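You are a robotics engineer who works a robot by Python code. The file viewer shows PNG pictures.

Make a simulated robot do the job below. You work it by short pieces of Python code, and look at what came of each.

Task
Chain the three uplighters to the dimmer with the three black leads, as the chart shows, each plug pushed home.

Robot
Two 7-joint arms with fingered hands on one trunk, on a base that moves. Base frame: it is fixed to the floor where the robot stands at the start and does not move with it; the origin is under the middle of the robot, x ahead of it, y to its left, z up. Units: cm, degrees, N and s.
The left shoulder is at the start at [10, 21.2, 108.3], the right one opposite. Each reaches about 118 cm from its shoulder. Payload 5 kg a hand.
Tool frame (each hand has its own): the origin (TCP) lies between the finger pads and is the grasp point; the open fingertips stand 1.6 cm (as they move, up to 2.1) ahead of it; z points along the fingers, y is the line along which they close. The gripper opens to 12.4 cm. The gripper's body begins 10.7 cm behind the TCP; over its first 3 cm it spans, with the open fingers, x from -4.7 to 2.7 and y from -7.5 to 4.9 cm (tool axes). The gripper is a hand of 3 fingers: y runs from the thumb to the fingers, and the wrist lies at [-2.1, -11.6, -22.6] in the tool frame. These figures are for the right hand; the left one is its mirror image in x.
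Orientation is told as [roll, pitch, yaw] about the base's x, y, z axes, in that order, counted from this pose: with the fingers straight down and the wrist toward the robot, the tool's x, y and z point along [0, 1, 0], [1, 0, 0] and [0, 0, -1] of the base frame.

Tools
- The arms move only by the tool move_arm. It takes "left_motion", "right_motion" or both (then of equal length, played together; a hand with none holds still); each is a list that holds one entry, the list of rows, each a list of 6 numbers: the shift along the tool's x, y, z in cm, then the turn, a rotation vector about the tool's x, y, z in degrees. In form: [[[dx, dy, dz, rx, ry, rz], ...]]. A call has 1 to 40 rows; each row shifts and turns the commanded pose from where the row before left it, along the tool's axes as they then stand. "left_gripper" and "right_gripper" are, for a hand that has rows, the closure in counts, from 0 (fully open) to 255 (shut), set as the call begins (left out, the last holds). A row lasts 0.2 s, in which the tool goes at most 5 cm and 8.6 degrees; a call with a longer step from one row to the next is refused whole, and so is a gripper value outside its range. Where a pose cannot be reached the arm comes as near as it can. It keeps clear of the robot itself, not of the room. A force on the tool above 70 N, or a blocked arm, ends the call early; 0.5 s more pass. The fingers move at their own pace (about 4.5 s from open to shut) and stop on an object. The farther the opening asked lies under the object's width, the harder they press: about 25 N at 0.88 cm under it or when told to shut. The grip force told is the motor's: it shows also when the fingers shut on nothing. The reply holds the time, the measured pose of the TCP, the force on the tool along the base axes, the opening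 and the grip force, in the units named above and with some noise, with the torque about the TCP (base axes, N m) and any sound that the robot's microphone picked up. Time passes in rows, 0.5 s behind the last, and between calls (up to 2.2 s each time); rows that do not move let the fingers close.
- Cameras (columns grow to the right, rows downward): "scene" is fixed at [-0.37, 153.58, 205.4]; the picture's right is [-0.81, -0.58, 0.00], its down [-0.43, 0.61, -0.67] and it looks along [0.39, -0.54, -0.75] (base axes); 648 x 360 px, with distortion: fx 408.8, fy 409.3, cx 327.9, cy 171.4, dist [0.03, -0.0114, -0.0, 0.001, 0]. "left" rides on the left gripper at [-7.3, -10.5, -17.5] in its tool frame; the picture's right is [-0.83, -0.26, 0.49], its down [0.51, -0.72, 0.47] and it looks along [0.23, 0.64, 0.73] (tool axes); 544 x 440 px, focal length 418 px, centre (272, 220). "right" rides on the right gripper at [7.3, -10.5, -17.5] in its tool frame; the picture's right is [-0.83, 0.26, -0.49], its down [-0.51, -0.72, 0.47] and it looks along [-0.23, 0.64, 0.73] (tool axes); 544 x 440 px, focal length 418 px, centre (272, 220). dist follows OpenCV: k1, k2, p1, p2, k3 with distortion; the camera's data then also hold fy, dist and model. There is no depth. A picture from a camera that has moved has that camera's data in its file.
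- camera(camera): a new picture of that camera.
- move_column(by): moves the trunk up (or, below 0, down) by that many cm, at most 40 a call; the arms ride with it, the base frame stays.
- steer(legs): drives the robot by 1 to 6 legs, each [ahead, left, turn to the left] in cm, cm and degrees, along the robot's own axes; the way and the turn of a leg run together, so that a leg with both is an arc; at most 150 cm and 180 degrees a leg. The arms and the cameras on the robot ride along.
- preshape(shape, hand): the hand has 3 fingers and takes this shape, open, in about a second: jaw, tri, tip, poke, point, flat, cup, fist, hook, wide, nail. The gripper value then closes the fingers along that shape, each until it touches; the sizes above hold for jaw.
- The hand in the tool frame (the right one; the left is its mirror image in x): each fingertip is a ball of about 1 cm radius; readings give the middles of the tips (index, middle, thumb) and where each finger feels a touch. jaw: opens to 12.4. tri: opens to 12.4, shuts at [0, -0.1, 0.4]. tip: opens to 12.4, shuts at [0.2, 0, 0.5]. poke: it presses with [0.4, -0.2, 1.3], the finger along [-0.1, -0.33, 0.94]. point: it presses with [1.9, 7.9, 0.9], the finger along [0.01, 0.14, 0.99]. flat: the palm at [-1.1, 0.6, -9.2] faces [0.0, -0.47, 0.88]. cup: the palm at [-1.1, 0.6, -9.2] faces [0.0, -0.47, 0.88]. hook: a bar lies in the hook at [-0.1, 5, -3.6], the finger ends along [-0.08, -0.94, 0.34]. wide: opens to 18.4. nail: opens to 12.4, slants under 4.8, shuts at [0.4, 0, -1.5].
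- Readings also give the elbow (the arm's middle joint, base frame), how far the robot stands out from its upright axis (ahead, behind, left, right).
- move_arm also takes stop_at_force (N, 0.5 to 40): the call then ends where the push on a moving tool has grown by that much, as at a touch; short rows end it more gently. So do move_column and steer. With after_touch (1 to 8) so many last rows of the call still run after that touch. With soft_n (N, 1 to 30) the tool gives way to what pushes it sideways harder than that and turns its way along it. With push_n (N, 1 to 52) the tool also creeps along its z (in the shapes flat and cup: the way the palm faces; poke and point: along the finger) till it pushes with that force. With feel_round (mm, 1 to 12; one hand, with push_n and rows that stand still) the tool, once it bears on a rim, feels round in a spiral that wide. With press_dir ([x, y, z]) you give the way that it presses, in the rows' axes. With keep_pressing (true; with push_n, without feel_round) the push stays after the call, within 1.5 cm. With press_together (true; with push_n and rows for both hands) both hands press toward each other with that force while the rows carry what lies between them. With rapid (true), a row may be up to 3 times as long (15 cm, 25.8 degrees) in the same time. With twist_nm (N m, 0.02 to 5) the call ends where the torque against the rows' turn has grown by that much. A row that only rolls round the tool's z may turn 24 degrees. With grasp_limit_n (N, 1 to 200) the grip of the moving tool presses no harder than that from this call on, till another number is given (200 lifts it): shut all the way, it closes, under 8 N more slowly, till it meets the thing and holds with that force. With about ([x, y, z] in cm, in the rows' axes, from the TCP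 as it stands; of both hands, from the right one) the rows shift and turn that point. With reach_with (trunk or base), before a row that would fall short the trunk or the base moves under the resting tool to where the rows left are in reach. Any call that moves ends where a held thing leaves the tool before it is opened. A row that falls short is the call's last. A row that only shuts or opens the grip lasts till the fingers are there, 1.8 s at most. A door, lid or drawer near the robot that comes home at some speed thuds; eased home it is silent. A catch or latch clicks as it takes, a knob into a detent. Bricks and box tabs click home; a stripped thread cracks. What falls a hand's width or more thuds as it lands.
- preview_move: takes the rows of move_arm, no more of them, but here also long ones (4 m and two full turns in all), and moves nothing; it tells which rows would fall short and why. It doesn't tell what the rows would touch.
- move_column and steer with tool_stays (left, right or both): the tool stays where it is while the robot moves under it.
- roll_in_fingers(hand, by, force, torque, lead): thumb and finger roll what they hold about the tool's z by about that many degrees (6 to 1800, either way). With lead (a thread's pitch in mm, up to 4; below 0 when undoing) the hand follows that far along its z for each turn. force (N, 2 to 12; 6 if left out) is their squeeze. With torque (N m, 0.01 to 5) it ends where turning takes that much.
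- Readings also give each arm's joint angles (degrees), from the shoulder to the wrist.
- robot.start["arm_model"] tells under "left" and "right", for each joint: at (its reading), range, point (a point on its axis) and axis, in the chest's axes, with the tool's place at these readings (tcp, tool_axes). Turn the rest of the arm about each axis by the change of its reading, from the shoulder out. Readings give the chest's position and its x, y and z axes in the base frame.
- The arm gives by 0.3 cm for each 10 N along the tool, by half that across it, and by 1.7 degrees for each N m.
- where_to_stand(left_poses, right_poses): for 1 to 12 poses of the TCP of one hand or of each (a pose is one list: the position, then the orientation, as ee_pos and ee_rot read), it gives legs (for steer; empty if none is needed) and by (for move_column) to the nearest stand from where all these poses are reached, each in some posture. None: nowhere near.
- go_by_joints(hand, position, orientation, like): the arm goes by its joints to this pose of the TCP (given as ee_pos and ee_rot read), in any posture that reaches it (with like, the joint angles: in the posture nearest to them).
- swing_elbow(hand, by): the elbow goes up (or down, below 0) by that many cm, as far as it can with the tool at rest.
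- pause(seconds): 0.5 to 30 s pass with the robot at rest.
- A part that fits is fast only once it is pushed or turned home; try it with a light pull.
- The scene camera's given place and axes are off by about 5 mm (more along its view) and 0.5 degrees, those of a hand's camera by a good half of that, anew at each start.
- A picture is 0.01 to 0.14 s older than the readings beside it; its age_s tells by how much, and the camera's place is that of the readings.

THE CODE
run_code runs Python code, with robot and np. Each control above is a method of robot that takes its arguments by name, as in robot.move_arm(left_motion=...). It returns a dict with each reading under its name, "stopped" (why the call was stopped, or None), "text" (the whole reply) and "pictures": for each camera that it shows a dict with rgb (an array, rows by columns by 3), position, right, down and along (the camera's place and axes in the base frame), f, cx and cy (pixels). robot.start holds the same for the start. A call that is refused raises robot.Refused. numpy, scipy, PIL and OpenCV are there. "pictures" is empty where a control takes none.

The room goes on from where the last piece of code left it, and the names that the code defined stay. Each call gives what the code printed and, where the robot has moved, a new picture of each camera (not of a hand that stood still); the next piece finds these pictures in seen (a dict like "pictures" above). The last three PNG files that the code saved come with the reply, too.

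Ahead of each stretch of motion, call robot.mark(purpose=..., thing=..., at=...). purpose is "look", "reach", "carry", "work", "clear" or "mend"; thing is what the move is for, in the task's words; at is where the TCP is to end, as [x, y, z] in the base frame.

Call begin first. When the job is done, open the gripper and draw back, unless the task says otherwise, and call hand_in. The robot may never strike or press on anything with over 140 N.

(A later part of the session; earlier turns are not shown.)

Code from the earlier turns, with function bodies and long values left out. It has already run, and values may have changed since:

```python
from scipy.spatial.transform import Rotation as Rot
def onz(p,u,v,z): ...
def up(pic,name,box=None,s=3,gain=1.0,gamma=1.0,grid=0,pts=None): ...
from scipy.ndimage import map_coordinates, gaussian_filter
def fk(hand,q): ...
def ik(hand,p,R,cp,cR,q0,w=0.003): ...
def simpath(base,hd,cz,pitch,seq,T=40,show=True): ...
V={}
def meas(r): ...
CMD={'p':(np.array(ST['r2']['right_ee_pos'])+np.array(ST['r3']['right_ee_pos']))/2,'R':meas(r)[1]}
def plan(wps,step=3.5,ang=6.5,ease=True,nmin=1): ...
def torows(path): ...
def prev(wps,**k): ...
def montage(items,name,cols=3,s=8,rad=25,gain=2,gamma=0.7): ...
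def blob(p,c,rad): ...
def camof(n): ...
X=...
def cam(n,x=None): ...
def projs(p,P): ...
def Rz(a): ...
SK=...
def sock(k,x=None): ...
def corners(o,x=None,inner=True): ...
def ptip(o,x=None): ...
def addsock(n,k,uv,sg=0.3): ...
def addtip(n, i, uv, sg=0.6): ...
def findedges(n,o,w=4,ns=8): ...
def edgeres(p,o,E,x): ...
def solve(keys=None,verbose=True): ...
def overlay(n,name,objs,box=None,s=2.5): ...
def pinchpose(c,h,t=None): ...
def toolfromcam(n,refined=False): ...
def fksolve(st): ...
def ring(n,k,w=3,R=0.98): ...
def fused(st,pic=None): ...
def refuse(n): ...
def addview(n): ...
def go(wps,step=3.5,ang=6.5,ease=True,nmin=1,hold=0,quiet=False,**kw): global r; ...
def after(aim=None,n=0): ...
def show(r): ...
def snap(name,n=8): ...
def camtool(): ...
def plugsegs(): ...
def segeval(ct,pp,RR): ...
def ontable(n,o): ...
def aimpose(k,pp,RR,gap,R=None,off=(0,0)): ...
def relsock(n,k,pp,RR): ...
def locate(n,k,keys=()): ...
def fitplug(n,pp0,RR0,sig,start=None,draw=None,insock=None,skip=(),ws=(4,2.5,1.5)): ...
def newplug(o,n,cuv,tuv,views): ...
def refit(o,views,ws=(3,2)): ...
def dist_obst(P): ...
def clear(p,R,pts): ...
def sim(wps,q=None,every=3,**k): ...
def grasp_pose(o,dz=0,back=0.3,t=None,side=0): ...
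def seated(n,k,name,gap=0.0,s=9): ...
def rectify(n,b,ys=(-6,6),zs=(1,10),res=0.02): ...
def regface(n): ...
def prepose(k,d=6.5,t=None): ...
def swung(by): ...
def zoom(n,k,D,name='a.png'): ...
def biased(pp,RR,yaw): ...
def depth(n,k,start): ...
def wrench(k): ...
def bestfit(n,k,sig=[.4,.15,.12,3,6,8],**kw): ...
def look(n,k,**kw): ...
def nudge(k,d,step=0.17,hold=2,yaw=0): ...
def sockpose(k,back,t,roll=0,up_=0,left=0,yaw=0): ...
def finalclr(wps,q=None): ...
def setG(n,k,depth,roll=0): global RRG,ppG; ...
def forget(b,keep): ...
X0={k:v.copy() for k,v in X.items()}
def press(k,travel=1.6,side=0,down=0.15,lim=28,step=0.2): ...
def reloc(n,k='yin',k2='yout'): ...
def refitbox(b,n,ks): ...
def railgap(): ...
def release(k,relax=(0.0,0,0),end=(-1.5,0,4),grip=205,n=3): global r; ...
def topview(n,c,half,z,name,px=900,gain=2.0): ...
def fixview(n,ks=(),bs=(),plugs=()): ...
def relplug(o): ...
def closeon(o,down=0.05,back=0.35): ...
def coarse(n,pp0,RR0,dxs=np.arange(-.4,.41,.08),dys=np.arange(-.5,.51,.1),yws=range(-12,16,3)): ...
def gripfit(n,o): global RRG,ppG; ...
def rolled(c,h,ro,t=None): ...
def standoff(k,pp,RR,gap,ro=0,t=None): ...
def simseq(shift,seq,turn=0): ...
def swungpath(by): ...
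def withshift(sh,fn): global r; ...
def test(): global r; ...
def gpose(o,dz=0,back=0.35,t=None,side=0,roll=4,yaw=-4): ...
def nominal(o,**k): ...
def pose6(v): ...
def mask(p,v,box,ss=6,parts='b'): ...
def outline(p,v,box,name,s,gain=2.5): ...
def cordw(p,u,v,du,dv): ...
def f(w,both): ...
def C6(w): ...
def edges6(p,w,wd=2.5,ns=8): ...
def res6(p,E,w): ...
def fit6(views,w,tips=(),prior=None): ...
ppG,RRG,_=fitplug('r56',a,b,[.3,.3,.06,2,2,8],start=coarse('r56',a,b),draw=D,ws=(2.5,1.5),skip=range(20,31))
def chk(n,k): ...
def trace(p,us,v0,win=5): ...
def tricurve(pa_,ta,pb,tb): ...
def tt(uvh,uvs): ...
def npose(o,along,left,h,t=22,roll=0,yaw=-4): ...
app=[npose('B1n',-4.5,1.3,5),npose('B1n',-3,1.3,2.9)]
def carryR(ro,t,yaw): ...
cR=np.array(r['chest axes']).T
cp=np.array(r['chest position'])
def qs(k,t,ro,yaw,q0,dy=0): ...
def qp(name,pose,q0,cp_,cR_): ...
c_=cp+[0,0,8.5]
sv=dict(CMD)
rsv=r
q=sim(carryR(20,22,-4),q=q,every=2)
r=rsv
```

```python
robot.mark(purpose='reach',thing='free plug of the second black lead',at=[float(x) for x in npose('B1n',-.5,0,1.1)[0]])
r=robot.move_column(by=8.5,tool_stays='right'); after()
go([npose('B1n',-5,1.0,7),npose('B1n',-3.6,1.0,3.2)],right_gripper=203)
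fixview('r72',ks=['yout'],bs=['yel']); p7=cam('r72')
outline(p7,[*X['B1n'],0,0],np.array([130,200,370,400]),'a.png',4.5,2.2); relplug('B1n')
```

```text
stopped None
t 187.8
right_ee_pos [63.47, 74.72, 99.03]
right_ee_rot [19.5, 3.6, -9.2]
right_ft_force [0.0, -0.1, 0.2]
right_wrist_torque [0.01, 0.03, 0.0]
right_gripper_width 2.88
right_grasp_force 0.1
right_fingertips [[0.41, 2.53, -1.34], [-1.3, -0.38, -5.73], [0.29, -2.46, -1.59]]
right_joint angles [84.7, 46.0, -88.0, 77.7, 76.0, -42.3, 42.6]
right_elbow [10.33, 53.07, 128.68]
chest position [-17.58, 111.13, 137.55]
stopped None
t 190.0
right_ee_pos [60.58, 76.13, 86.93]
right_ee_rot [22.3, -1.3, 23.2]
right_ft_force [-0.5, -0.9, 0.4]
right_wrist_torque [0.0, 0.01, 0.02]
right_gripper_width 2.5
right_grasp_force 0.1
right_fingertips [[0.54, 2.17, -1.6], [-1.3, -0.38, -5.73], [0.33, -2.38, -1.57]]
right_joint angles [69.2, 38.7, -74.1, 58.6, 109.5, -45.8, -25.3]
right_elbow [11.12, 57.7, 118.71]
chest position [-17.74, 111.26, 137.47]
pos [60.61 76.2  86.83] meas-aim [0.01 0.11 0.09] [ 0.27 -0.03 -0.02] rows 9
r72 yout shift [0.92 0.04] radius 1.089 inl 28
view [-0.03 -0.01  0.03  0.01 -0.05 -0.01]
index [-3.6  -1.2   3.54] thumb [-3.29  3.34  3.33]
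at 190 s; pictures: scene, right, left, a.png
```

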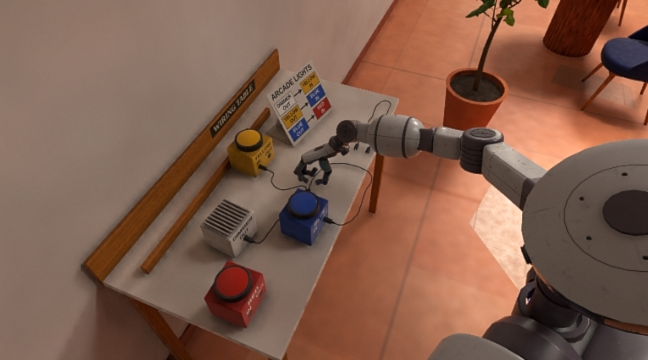

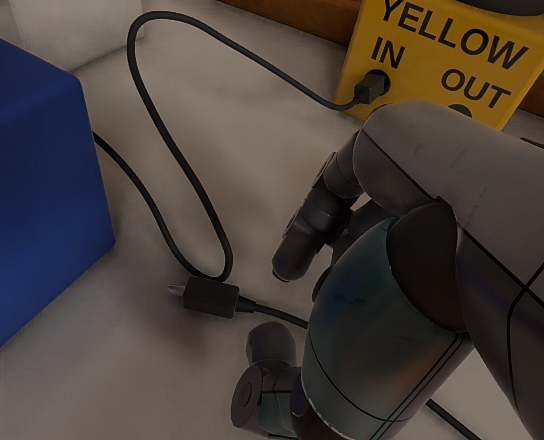

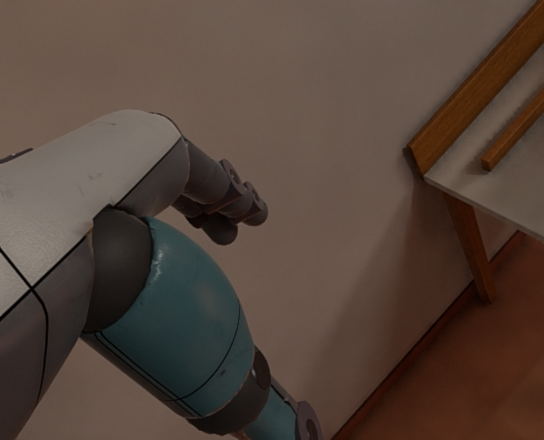

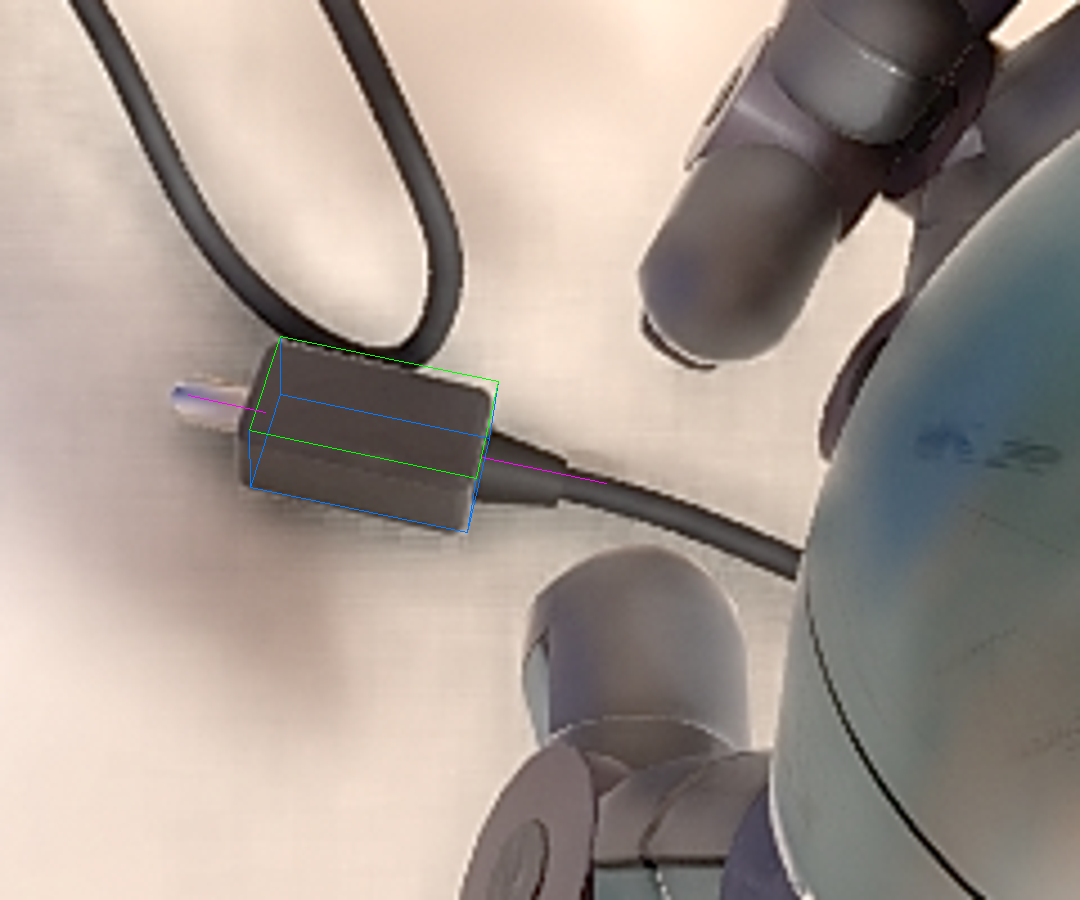

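```python
refit('B1n',['r71','r72'])
pa_,pb_=cam('r72'),cam('r71')
ca=np.array([(150,200),(165,230),(178,257),(195,271),(210,279),(222,277),(228,264),(226,248),(217,226),(205,200)],float)
cb=np.array([(60,375),(90,388),(110,399),(130,407),(150,411),(165,410),(171,406),(171,400),(165,395.5),(150,387.5),(120,373),(90,359),(60,341)],float)
cbi=np.c_[np.interp(np.linspace(0,12,1200),range(13),cb[:,0]),np.interp(np.linspace(0,12,1200),range(13),cb[:,1])]
for u,v in ca:
    zs=np.arange(85,93,.03); Pz=np.array([onz(pa_,u,v,z) for z in zs]); q=projs(pb_,Pz); e=np.linalg.norm(q[:,None]-cbi[None],axis=2).min(1)
    ii=[i for i in range(len(e)) if e[i]<3 and e[i]<=e[max(0,i-8):i+9].min()]
    print((u,v),[(Rz(X['B1n'][2]).T@(Pz[i]-[*X['B1n'][:2],85])).round(1) for i in ii])
```

```text
B1n [ 59.69  79.64 116.79] inl 31 52
(np.float64(150.0), np.float64(200.0)) [array([ 4.7, -3.8,  2.7])]
(np.float64(165.0), np.float64(230.0)) [array([ 3.6, -3. ,  1.4])]
(np.float64(178.0), np.float64(257.0)) [array([ 2.6, -2.3,  0. ])]
(np.float64(195.0), np.float64(271.0)) [array([ 1.3, -1.5,  0.3])]
(np.float64(210.0), np.float64(279.0)) [array([ 0.3, -1.1,  0.6])]
(np.float64(222.0), np.float64(277.0)) [array([-0.4, -0.9,  1.4])]
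(np.float64(228.0), np.float64(264.0)) [array([-0.5, -1.3,  2.1]), array([-0.6, -0.9,  2.6])]
(np.float64(226.0), np.float64(248.0)) [array([-0.4, -1.2,  3.6]), array([-0.5, -0.3,  4.8])]
(np.float64(217.0), np.float64(226.0)) [array([ 0.3, -1.6,  4.7]), array([-0.1,  0.2,  6.9])]
(np.float64(205.0), np.float64(200.0)) [array([ 1. , -2. ,  5.8])]
at 190 s; pictures: none, as the robot has not moved
```

```python
w=fit6([pa_],np.array([59.73,79.6,85.68,119,0,0]),[(pa_,(168,287.5))],.03)
X['B1n']=np.array([w[0],w[1],119.0])
go([npose('B1n',-2.6,1.4,2.75),npose('B1n',0.3,1.25,2.7),npose('B1n',0.7,-0.15,2.65),npose('B1n',-0.5,-0.05,1.8)],step=0.9)
fixview('r73',bs=['yel']); p7=cam('r73')
outline(p7,[*X['B1n'],0,0],np.array([130,200,370,400]),'a.png',4.5,2.5); relplug('B1n')
```

```text
[ 59.62  79.58  85.74 117.93   1.06  -4.34] low 0.00 inl 42 50
stopped None
t 192.5
right_ee_pos [59.72, 79.31, 85.36]
right_ee_rot [21.8, -1.3, 22.7]
right_ft_force [0.0, 0.8, 0.3]
right_wrist_torque [0.0, -0.04, -0.04]
right_gripper_width 2.51
right_grasp_force 0.0
right_fingertips [[0.38, 2.33, -1.35], [-1.3, -0.38, -5.73], [0.33, -2.38, -1.57]]
right_joint angles [68.6, 38.8, -76.5, 62.5, 107.0, -41.7, -20.7]
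right_elbow [10.79, 57.74, 117.85]
chest position [-17.72, 111.26, 137.45]
pos [59.76 79.32 85.24] meas-aim [-0.06 -0.02 -0.1 ] [-0.1  -0.18 -0.13] rows 10
view [-0.01 -0.   -0.    0.   -0.01  0.  ]
index [-0.68 -2.26  1.68] thumb [-0.29  2.44  1.76]
at 193 s; pictures: scene, right, a.png
```

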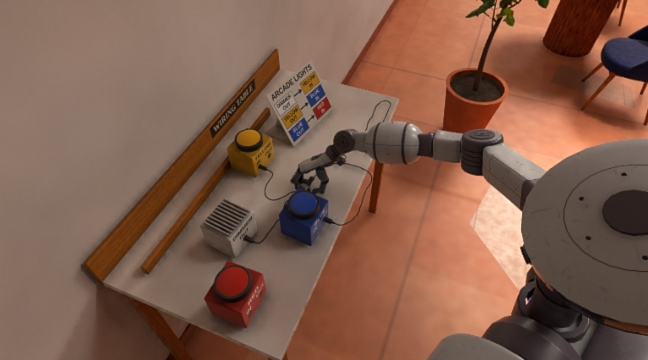

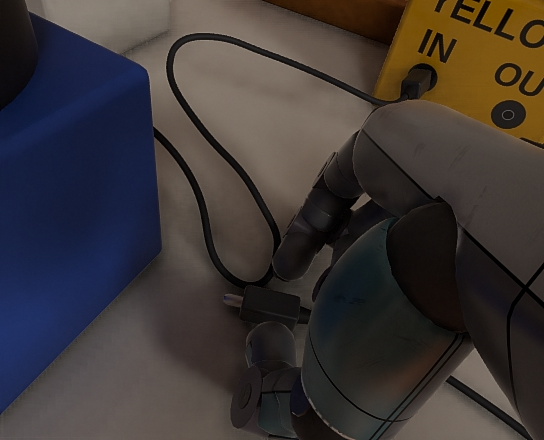

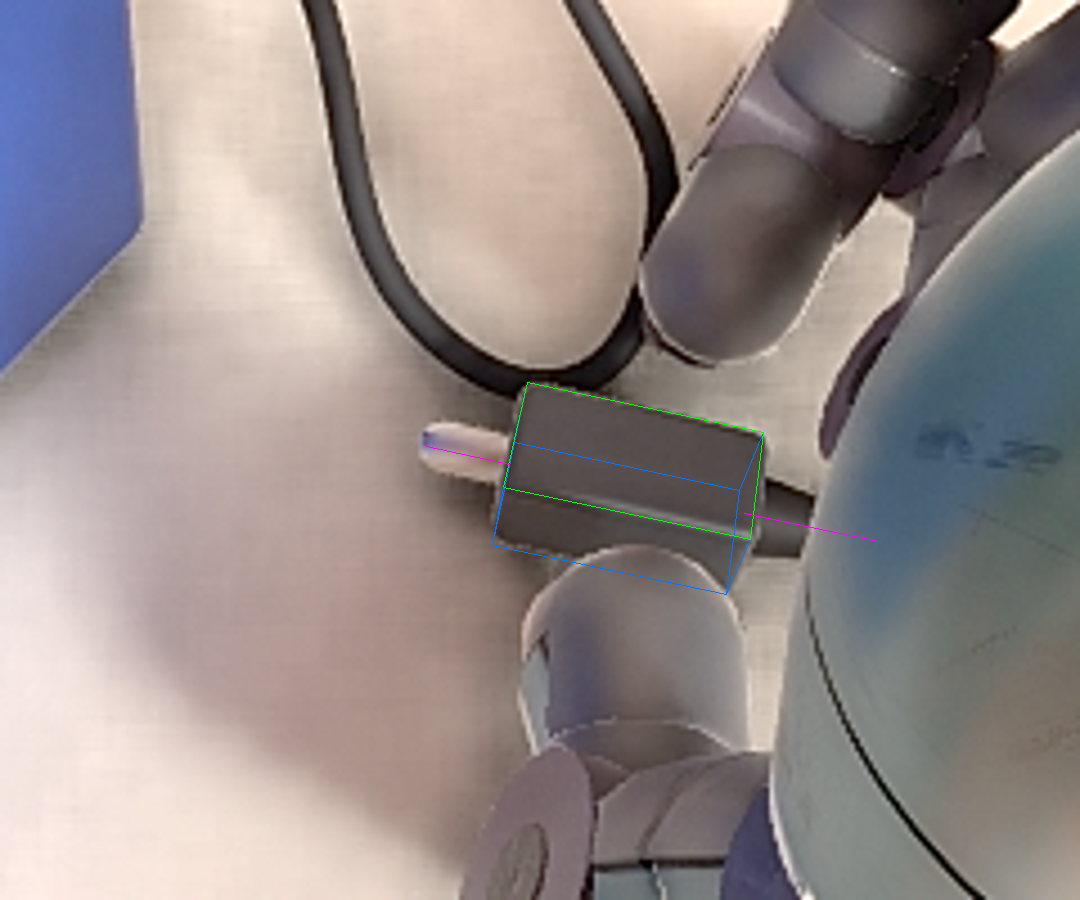

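```python
go([npose('B1n',-0.55,-0.1,0.7)],step=0.2,ease=False,stop_at_force=1.8); relplug('B1n')
p0,R0=CMD['p'].copy(),CMD['R'].copy()
r=robot.move_arm(right_motion=[[[0]*6]*3],right_gripper=255,grasp_limit_n=8); after((p0,R0),3)
fixview('r74',ks=['yout'],bs=['yel']); p7=cam('r74')
outline(p7,[*X['B1n'],0,0],np.array([190,230,340,380]),'a.png',7,3); relplug('B1n')
```

```text
stopped stopped in row 6 (right hand): the force on the tool changed by as much as was asked; the commanded pose now lies on the row's line, as far along as the tool got
t 194.6
right_ee_pos [59.81, 79.05, 84.58]
right_ee_rot [21.7, -1.2, 22.6]
right_ft_force [-0.4, 0.3, 0.2]
right_wrist_torque [-0.01, -0.02, -0.01]
right_gripper_width 2.6
right_grasp_force 0.0
right_fingertips [[0.5, 2.18, -1.5], [-1.3, -0.38, -5.73], [0.29, -2.25, -1.61]]
right_joint angles [68.2, 38.2, -76.1, 61.4, 107.0, -41.8, -21.6]
right_elbow [10.82, 58.36, 117.82]
chest position [-17.7, 111.25, 137.45]
stopped in row 6 (right hand) the force on the tool changed by as much as was asked; the commanded pose now lies on the row's line, as far along as the tool got
pos [59.9  79.2  84.56] meas-aim [ 0.02 -0.12  0.32] [-0.18 -0.19 -0.13] rows 6
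index [-0.8  -2.18  1.18] thumb [-0.55  2.25  1.1 ]
stopped None
t 196.6
right_ee_pos [59.81, 79.05, 84.59]
right_ee_rot [21.8, -1.4, 22.7]
right_ft_force [-0.8, 0.2, 0.8]
right_mean force [0.05, -0.03, 0.22]
right_wrist_torque [0.02, -0.01, 0.05]
right_gripper_width 0.67
right_grasp_force 7.7
right_fingertips [[0.6, 1.15, -1.38], [-1.3, -0.44, -6.79], [0.16, -1.7, -1.61]]
right_touch [[0.41, 0.47, -1.26], None, [0.37, -0.92, -1.65]]
right_joint angles [68.1, 38.2, -76.0, 61.4, 107.1, -41.8, -21.7]
right_elbow [10.82, 58.36, 117.82]
chest position [-17.72, 111.25, 137.45]
pos [59.89 79.22 84.56] meas-aim [-0.02  0.02  0.  ] [ 0.11 -0.07  0.03] rows 3
r74 yout shift [0.14 0.07] radius 1.100 inl 49
view [ 0.01 -0.01  0.02  0.    0.    0.01]
index [-0.54 -1.18  1.07] thumb [-0.72  1.7   1.05]
at 197 s; pictures: scene, right, a.png
```

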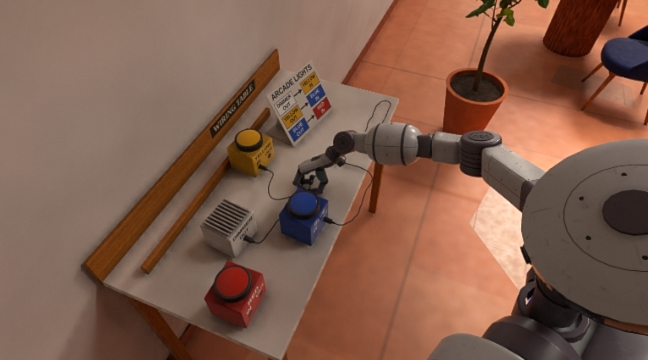

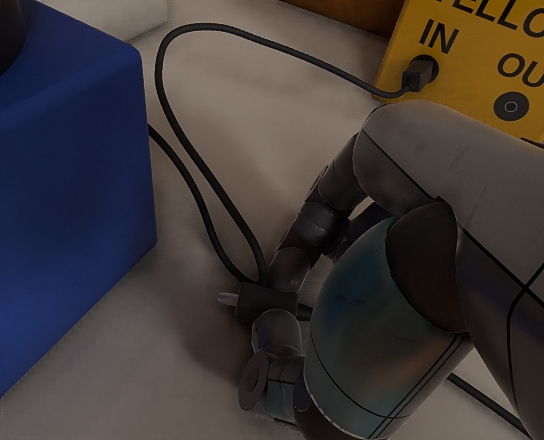

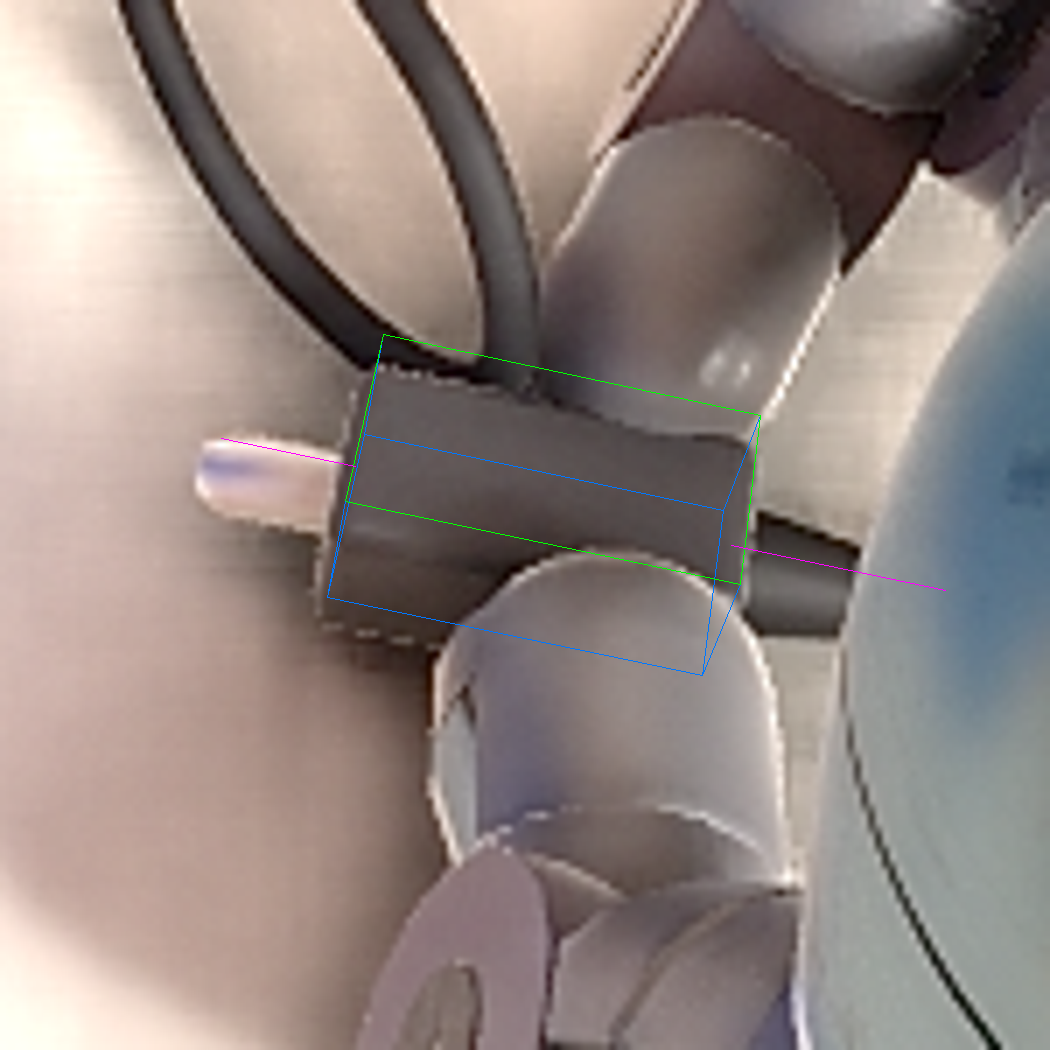

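```python
def flatfit(n,o,start=None):
    global ppG,RRG
    a_,b_=ontable(n,o); D=[]
    ppG,RRG,_=fitplug(n,a_,b_,[.3,.3,.03,2,1,8],start=start or coarse(n,a_,b_),draw=D,ws=(2.5,1.5),skip=range(20,31))
    up(V[n],'b.png',(190,255,320,355),7,3,0.7,10,D[0][2]); p,R=toolfromcam(n,True); print(ppG,Rot.from_matrix(R@RRG).as_euler('xyz',degrees=True),p+R@ppG)
flatfit('r74','B1n',[0.05,0.25,0,0,0,0])
robot.mark(purpose='carry',thing='plug of the second black lead to the red IN',at=[float(x) for x in standoff('rin',ppG,RRG,1.2,20,22)[0]])
go([npose('B1n',-2.2,0.7,1.9),npose('B1n',-3.2,3.0,4.5)],step=1.5)
snap('r75'); up(V['r75'],'a.png',(130,200,370,400),4.5,2.5,0.7,0,segeval(camtool(),ppG,RRG)[:,:2])
```

```text
r74 d [ 0.06  0.22 -0.    0.02  0.38  1.89] sd [0.01 0.02 0.03 2.   0.91 0.77] rms 0.34 13 tip(tool) [ 2.93 -0.65 -0.03]
[ 0.87 -0.33 -0.86] [  0.02   0.38 120.89] [59.39 79.52 85.67]
stopped None
t 198.3
right_ee_pos [58.48, 75.58, 88.07]
right_ee_rot [22.2, -0.8, 23.1]
right_ft_force [-0.9, 0.2, 0.6]
right_wrist_torque [-0.01, -0.03, 0.02]
right_gripper_width 0.6
right_grasp_force 7.6
right_fingertips [[0.6, 1.15, -1.38], [-1.23, -0.33, -6.99], [0.31, -1.65, -1.58]]
right_touch [[0.5, 0.56, -1.27], None, [0.32, -0.98, -1.48]]
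right_joint angles [69.0, 42.2, -74.2, 64.2, 107.6, -45.6, -21.7]
right_elbow [9.39, 55.43, 119.64]
chest position [-17.71, 111.25, 137.45]
pos [58.56 75.63 88.01] meas-aim [ 0.1   0.13 -0.03] [-0.01  0.43  0.34] rows 6
at 198 s; pictures: scene, right, b.png, a.png
```

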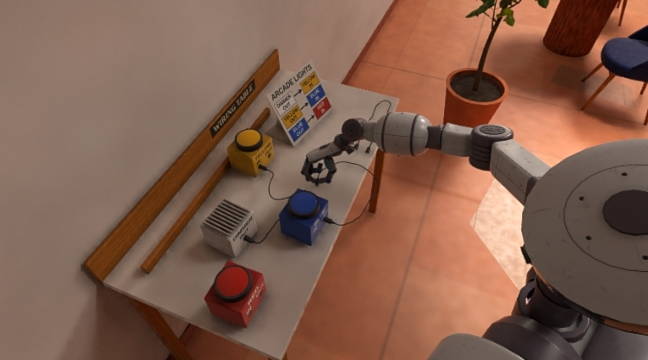

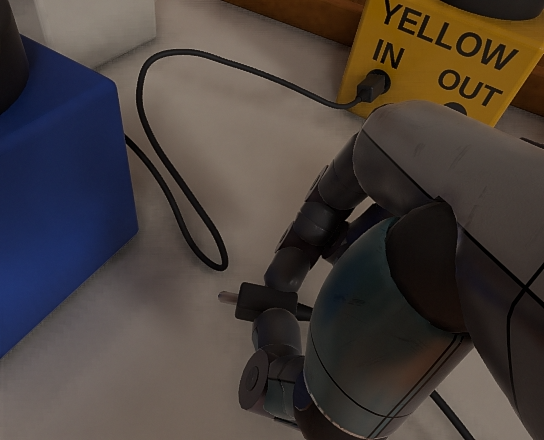

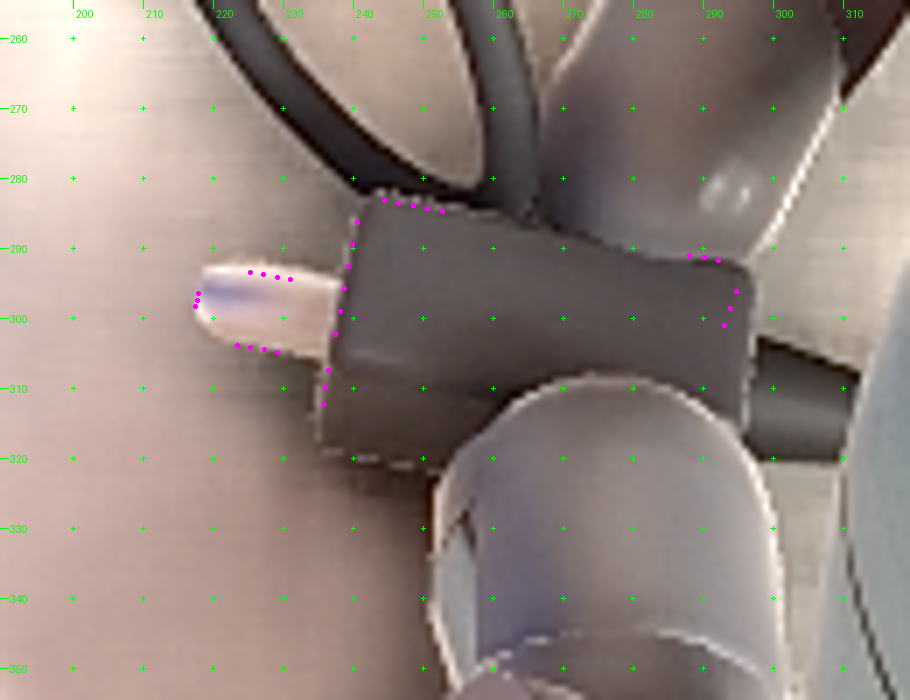

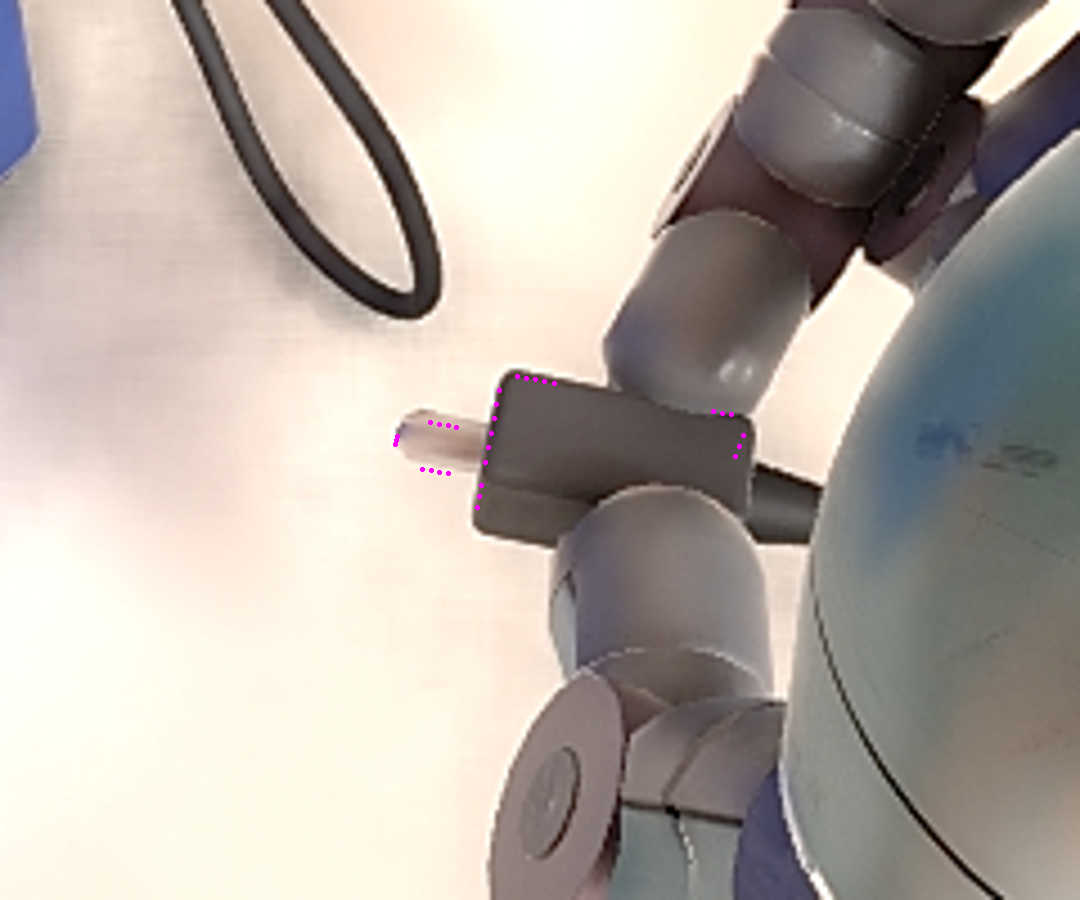

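```python
w1=standoff('rin',ppG,RRG,1.3,16,22)
wps=[rolled([48,75,93],85,4,22),rolled([36,84,94.5],52,8,22),rolled([34,104,94],28,14,22),rolled([37.5,121,91],14,16,22),w1]
sim(wps,every=3); prev(wps+[standoff('rin',ppG,RRG,-1.5,16,22)])
```

```text
0 [58. 76. 88.] [ 69.  44. -75.  67. 106. -44. -17.] e0.0 elb [  8.  55. 120.] clr 9.8 hand table | fing 8.1 3 blu
3 [52. 75. 91.] [ 70.  55. -81.  88.  82. -35.  24.] e0.0 elb [  2.  49. 123.] clr 11.2 hand blu | fing 8.7 0 blu
6 [45. 76. 92.] [ 63.  63. -76. 107.  50. -43.  68.] e0.0 elb [ -5.  46. 123.] clr 11.4 hand blu | fing 7.9 0 blu
9 [37. 82. 93.] [ 56.  63. -73. 124.  30. -63. 102.] e0.0 elb [ -6.  47. 121.] clr 12.8 hand blu | fing 6.8 3 blu
12 [35. 90. 93.] [ 54.  52. -72. 129.  24. -85. 121.] e0.0 elb [ -1.  51. 116.] clr 13.2 hand blu | fing 7.1 3 blu
15 [ 34. 101.  93.] [  53.   36.  -73.  127.   21. -104.  135.] e0.0 elb [  6.  61. 109.] clr 13.8 hand blu | fing 8.0 3 blu
18 [ 35. 111.  92.] [  52.   20.  -74.  119.   18. -115.  145.] e0.0 elb [ 11.  72. 104.] clr 14.7 hand table | fing 11.0 3 blu
21 [ 37. 121.  90.] [  58.    8.  -81.  105.   23. -115.  160.] e0.0 elb [ 17.  81. 106.] clr 10.6 hand red | fing 8.2 0 red
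24 [ 41. 126.  88.] [  58.   -1.  -81.   91.   24. -114.  163.] e0.0 elb [ 18.  89. 106.] clr 4.8 hand red | fing 2.9 2 red
26 every row is in reach
right fingertips at the last pose, as now bent (base frame): [[44.0, 124.8, 89.0], [40.3, 124.8, 93.9], [43.4, 127.6, 89.8]]
at 198 s; pictures: scene
```

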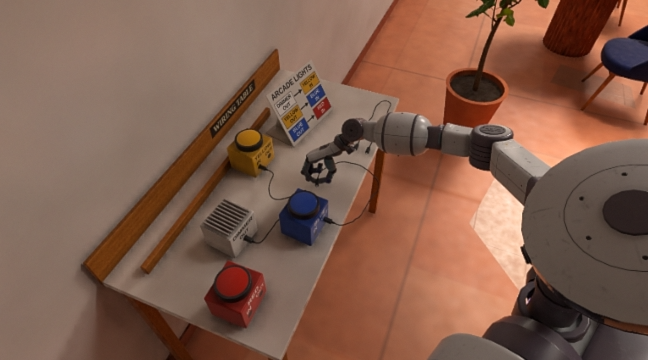

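```python
wps[-1]=standoff('rin',ppG,RRG,1.7,16,22)
go(wps)
snap('r76'); findedges('r76','red',5,12); overlay('r76','b.png',['red'],None,2)
up(V['r76'],'a.png',(160,240,320,360),7,2.2,0.7,10,np.r_[segeval(camtool(),ppG,RRG)[:,:2],projs(cam('r76'),sock('rin'))])
```

```text
stopped None
t 203.7
right_ee_pos [40.56, 125.39, 87.92]
right_ee_rot [20.1, 14.8, -84.4]
right_ft_force [0.3, 0.4, -0.1]
right_wrist_torque [-0.01, -0.01, 0.04]
right_gripper_width 0.62
right_grasp_force 7.9
right_fingertips [[0.6, 1.15, -1.38], [-1.23, -0.33, -6.99], [0.21, -1.7, -1.6]]
right_touch [[0.37, 0.52, -1.34], None, [0.23, -0.73, -1.52]]
right_joint angles [57.9, -0.5, -80.8, 92.0, 24.1, -114.4, 163.2]
right_elbow [17.77, 87.93, 106.19]
chest position [-17.7, 111.25, 137.45]
pos [ 40.48 125.51  87.91] meas-aim [-0.15 -0.21  0.14] [ 0.08 -0.12  0.17] rows 25
at 204 s; pictures: scene, right, b.png, a.png
```

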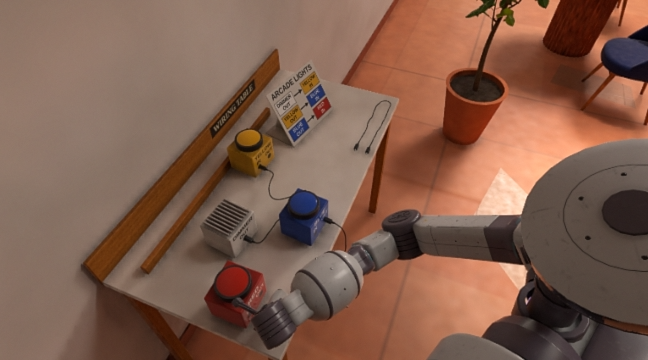

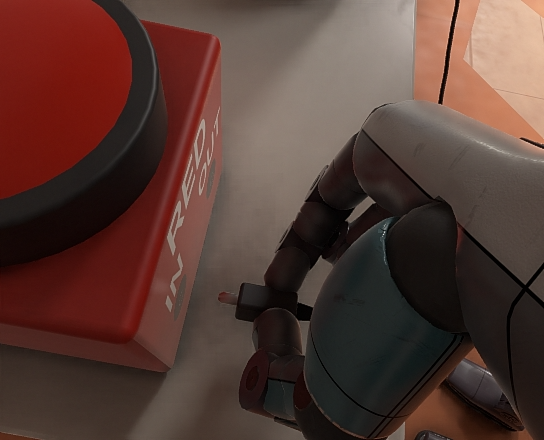

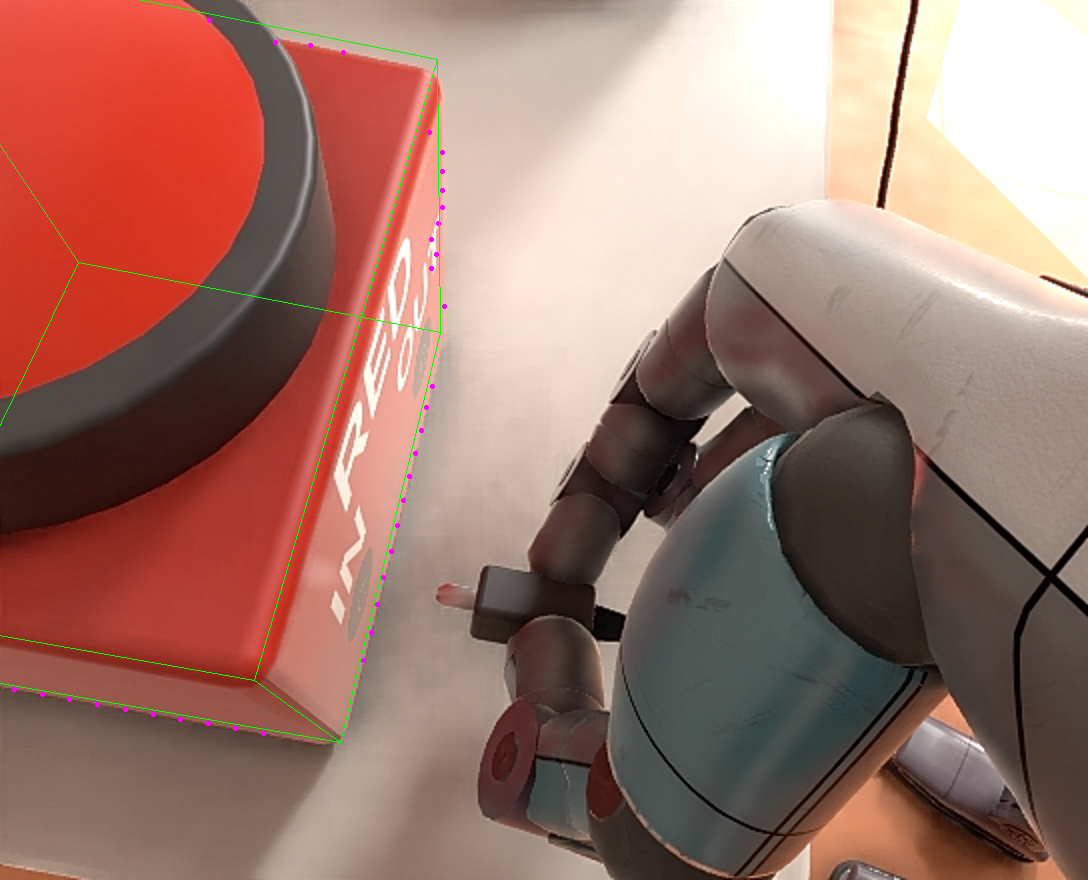

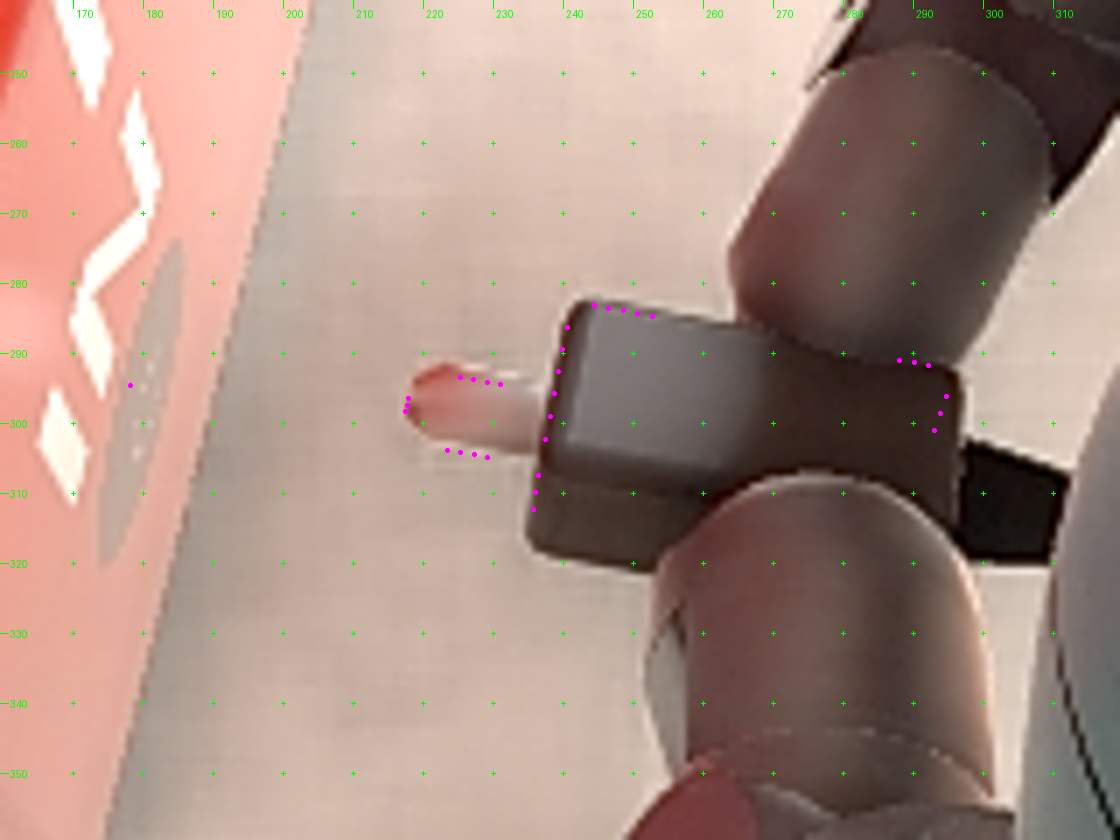

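```python
refitbox('red','r76',['rin','rout']); print(X['vr76'])
piv=np.array([-0.3,0,0]); RR=RRG@Rz(-1.0); pp=ppG+RRG@(piv+[0,-0.02,0])-RR@piv
relsock('r76','rin',pp,RR)
up(V['r76'],'a.png',(160,255,310,345),7,2.2,0.7,10,np.r_[segeval(camtool(),pp,RR)[:,:2],projs(cam('r76'),sock('rin'))])
```

```text
r76 rin shift [-2.83 -5.41] radius 1.022 inl 22
r76 rout shift [-5.65  0.18] radius 1.036 inl 32
r76 rin shift [ 0.17 -1.67] radius 1.028 inl 22
r76 rout shift [-0.41  0.61] radius 1.098 inl 29
r76 rin shift [-0.01 -0.79] radius 1.022 inl 18
r76 rout shift [-0.1   1.12] radius 1.111 inl 28
red [ 46.19 123.35  14.99] moved [ 0.38 -0.21  1.19] total [ 0.38 -0.21  1.19]
[ 0.03 -0.11 -0.23  0.15  0.    0.02]
tip rel socket (in,left,up) [-2.14  0.07  0.4 ] yaw,pitch [-1.96 -0.1 ]
at 204 s; pictures: a.png
```

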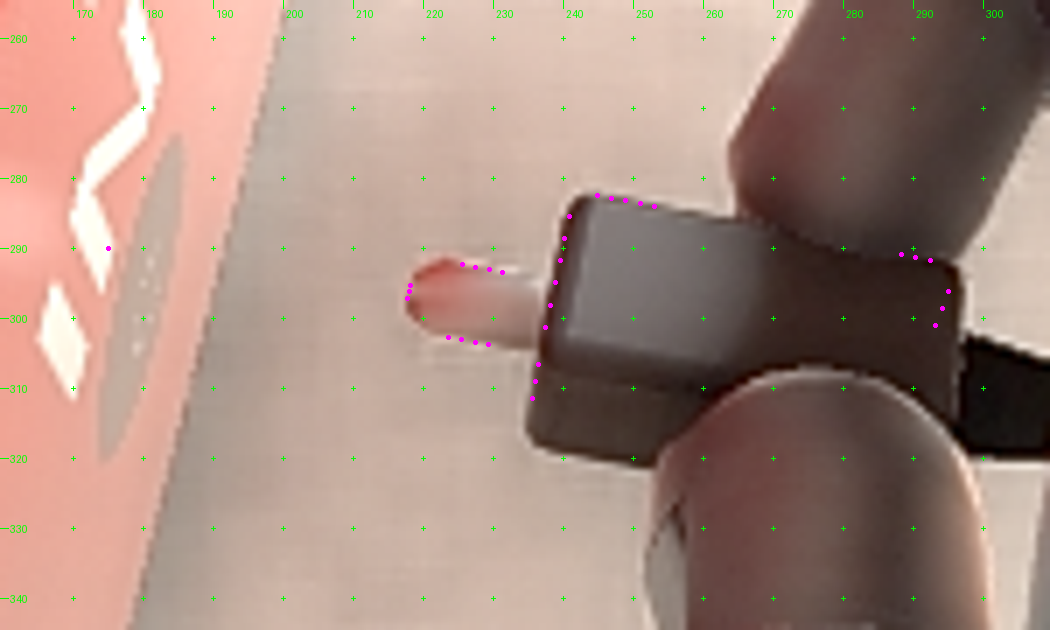

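```python
def ring2(n,k,c0=None,R=1.11,ch=(1,-1,0),w=3):
    p=cam(n); b=SK[k][0]; c=sock(k); th=np.linspace(0,2*np.pi,64,endpoint=False); U=np.c_[0*th,np.cos(th),np.sin(th)]@Rz(X[b][2]).T
    cc=projs(p,c)[0]; uv=projs(p,c+R*U)-cc; tg=np.roll(uv,-1,0)-np.roll(uv,1,0); nn=np.c_[tg[:,1],-tg[:,0]]; nn/=np.linalg.norm(nn,axis=1)[:,None]; nn*=np.sign((nn*uv).sum(1))[:,None]
    img=gaussian_filter(p['rgb']@np.array(ch,float),0.6); c0=cc if c0 is None else np.array(c0,float); best=[]
    for dx in np.arange(-w,w+.01,.1):
        for dy in np.arange(-w,w+.01,.1):
            q=uv+c0+[dx,dy]; g=map_coordinates(img,(q+.8*nn).T[::-1],order=1)-map_coordinates(img,(q-.8*nn).T[::-1],order=1); best.append((g.sum(),dx,dy))
    _,dx,dy=max(best); out=c0+[dx,dy]; print(n,k,out,'vs model',out-cc); return out
forget('red',[]); X['red']=X0['red'].copy(); X['vr76']=np.zeros(6)
ui=ring2('r76','rin',(179.7,297),ch=(1,-.5,0)); uo=ring2('r76','rout',(210.5,180),ch=(1,-.5,0))
for wd in(4,2.5):
    forget('red',[]); addsock('r76','rin',ui,.2); addsock('r76','rout',uo,.3); findedges('r76','red',wd,12); solve(['red','vr76'])
print(X['vr76']); CMD['p'],CMD['R']=toolfromcam('r76',True); relsock('r76','rin',pp,RR)
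overlay('r76','b.png',['red'],(0,0,300,400),2.5)
up(V['r76'],'a.png',(160,255,310,345),7,2.2,0.7,10,np.r_[segeval(camtool(),pp,RR)[:,:2],projs(cam('r76'),sock('rin'))])
```

```text
r76 rin [179.9 296.8] vs model [1.8  2.27]
r76 rout [210.6 178.5] vs model [2.23 2.43]
red [ 45.67 123.61  13.52] +- [0.06 0.06 0.12]
red [ 45.67 123.61  13.48] +- [0.06 0.06 0.12]
[ 0.   -0.01 -0.02  0.04 -0.01  0.01]
tip rel socket (in,left,up) [-1.79 -0.33  0.15] yaw,pitch [-0.45 -0.11]
at 204 s; pictures: b.png, a.png
```

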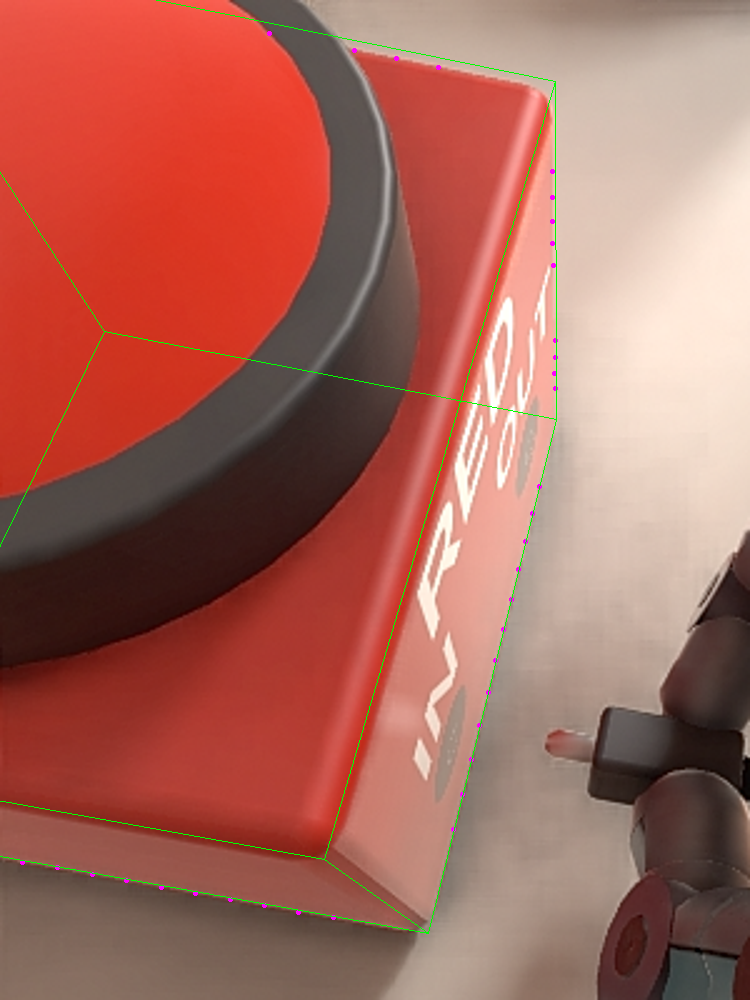

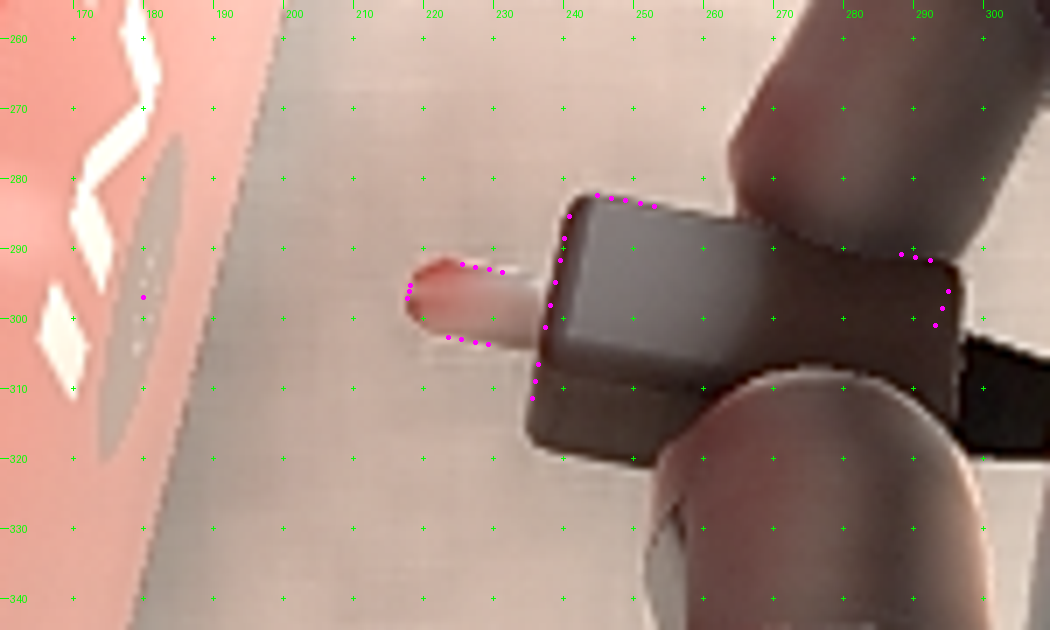

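```python
robot.mark(purpose='work',thing='push the plug into the red IN',at=[float(x) for x in aimpose('rin',pp,RR,-0.8)[0]])
go([aimpose('rin',pp,RR,0.8,off=(0.05,-0.04)),aimpose('rin',pp,RR,0.1,off=(0.03,-0.04))],step=0.35,ease=False)
def chk2(n,k,k2,ch,free=False,useown=True):
    snap(n); b=SK[k][0]
    if free: forget(b,[])
    if useown: addsock(n,k,ring2(n,k,ch=ch),.3)
    if k2: addsock(n,k2,ring2(n,k2,ch=ch,w=4),.3)
    findedges(n,b,4 if free else 3,12); solve(['v'+n]+([b] if free else [])); CMD['p'],CMD['R']=toolfromcam(n,True); print(X['v'+n]); relsock(n,k,pp,RR); wrench(k)
    up(V[n],'a.png',(180,260,320,345),8,2.2,0.7,10,np.r_[segeval(camtool(),pp,RR)[:,:2],projs(cam(n),sock(k))])
chk2('r77','rin','rout',(1,-.5,0))
```

```text
stopped None
t 205.4
right_ee_pos [42.1, 126.23, 87.75]
right_ee_rot [20.1, 14.7, -84.2]
right_ft_force [-1.1, -0.4, 0.7]
right_wrist_torque [0.0, -0.04, 0.02]
right_gripper_width 0.6
right_grasp_force 7.8
right_fingertips [[0.6, 1.15, -1.38], [-1.23, -0.33, -6.99], [0.21, -1.7, -1.6]]
right_touch [[0.36, 0.53, -1.36], None, [0.4, -0.8, -1.43]]
right_joint angles [59.8, -1.7, -81.8, 88.6, 25.8, -112.1, 163.1]
right_elbow [18.67, 89.22, 107.57]
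chest position [-17.72, 111.24, 137.45]
pos [ 42.22 126.33  87.67] meas-aim [ 0.17  0.11 -0.07] [-0.04  0.15 -0.2 ] rows 6
r77 rin [220.8  294.09] vs model [-0.3 -0.3]
r77 rout [246.37 176.67] vs model [-0.9  0.6]
[ 0.02  0.   -0.02  0.03  0.02  0.05]
tip rel socket (in,left,up) [ 0.08  0.08 -0.1 ] yaw,pitch [-0.26 -0.15]
F [-1.16 -0.13  0.7 ] M about socket [-0.01 -0.01  0.03] pinch rel [-2.89 -0.26  0.16]
at 205 s; pictures: scene, right, a.png
```

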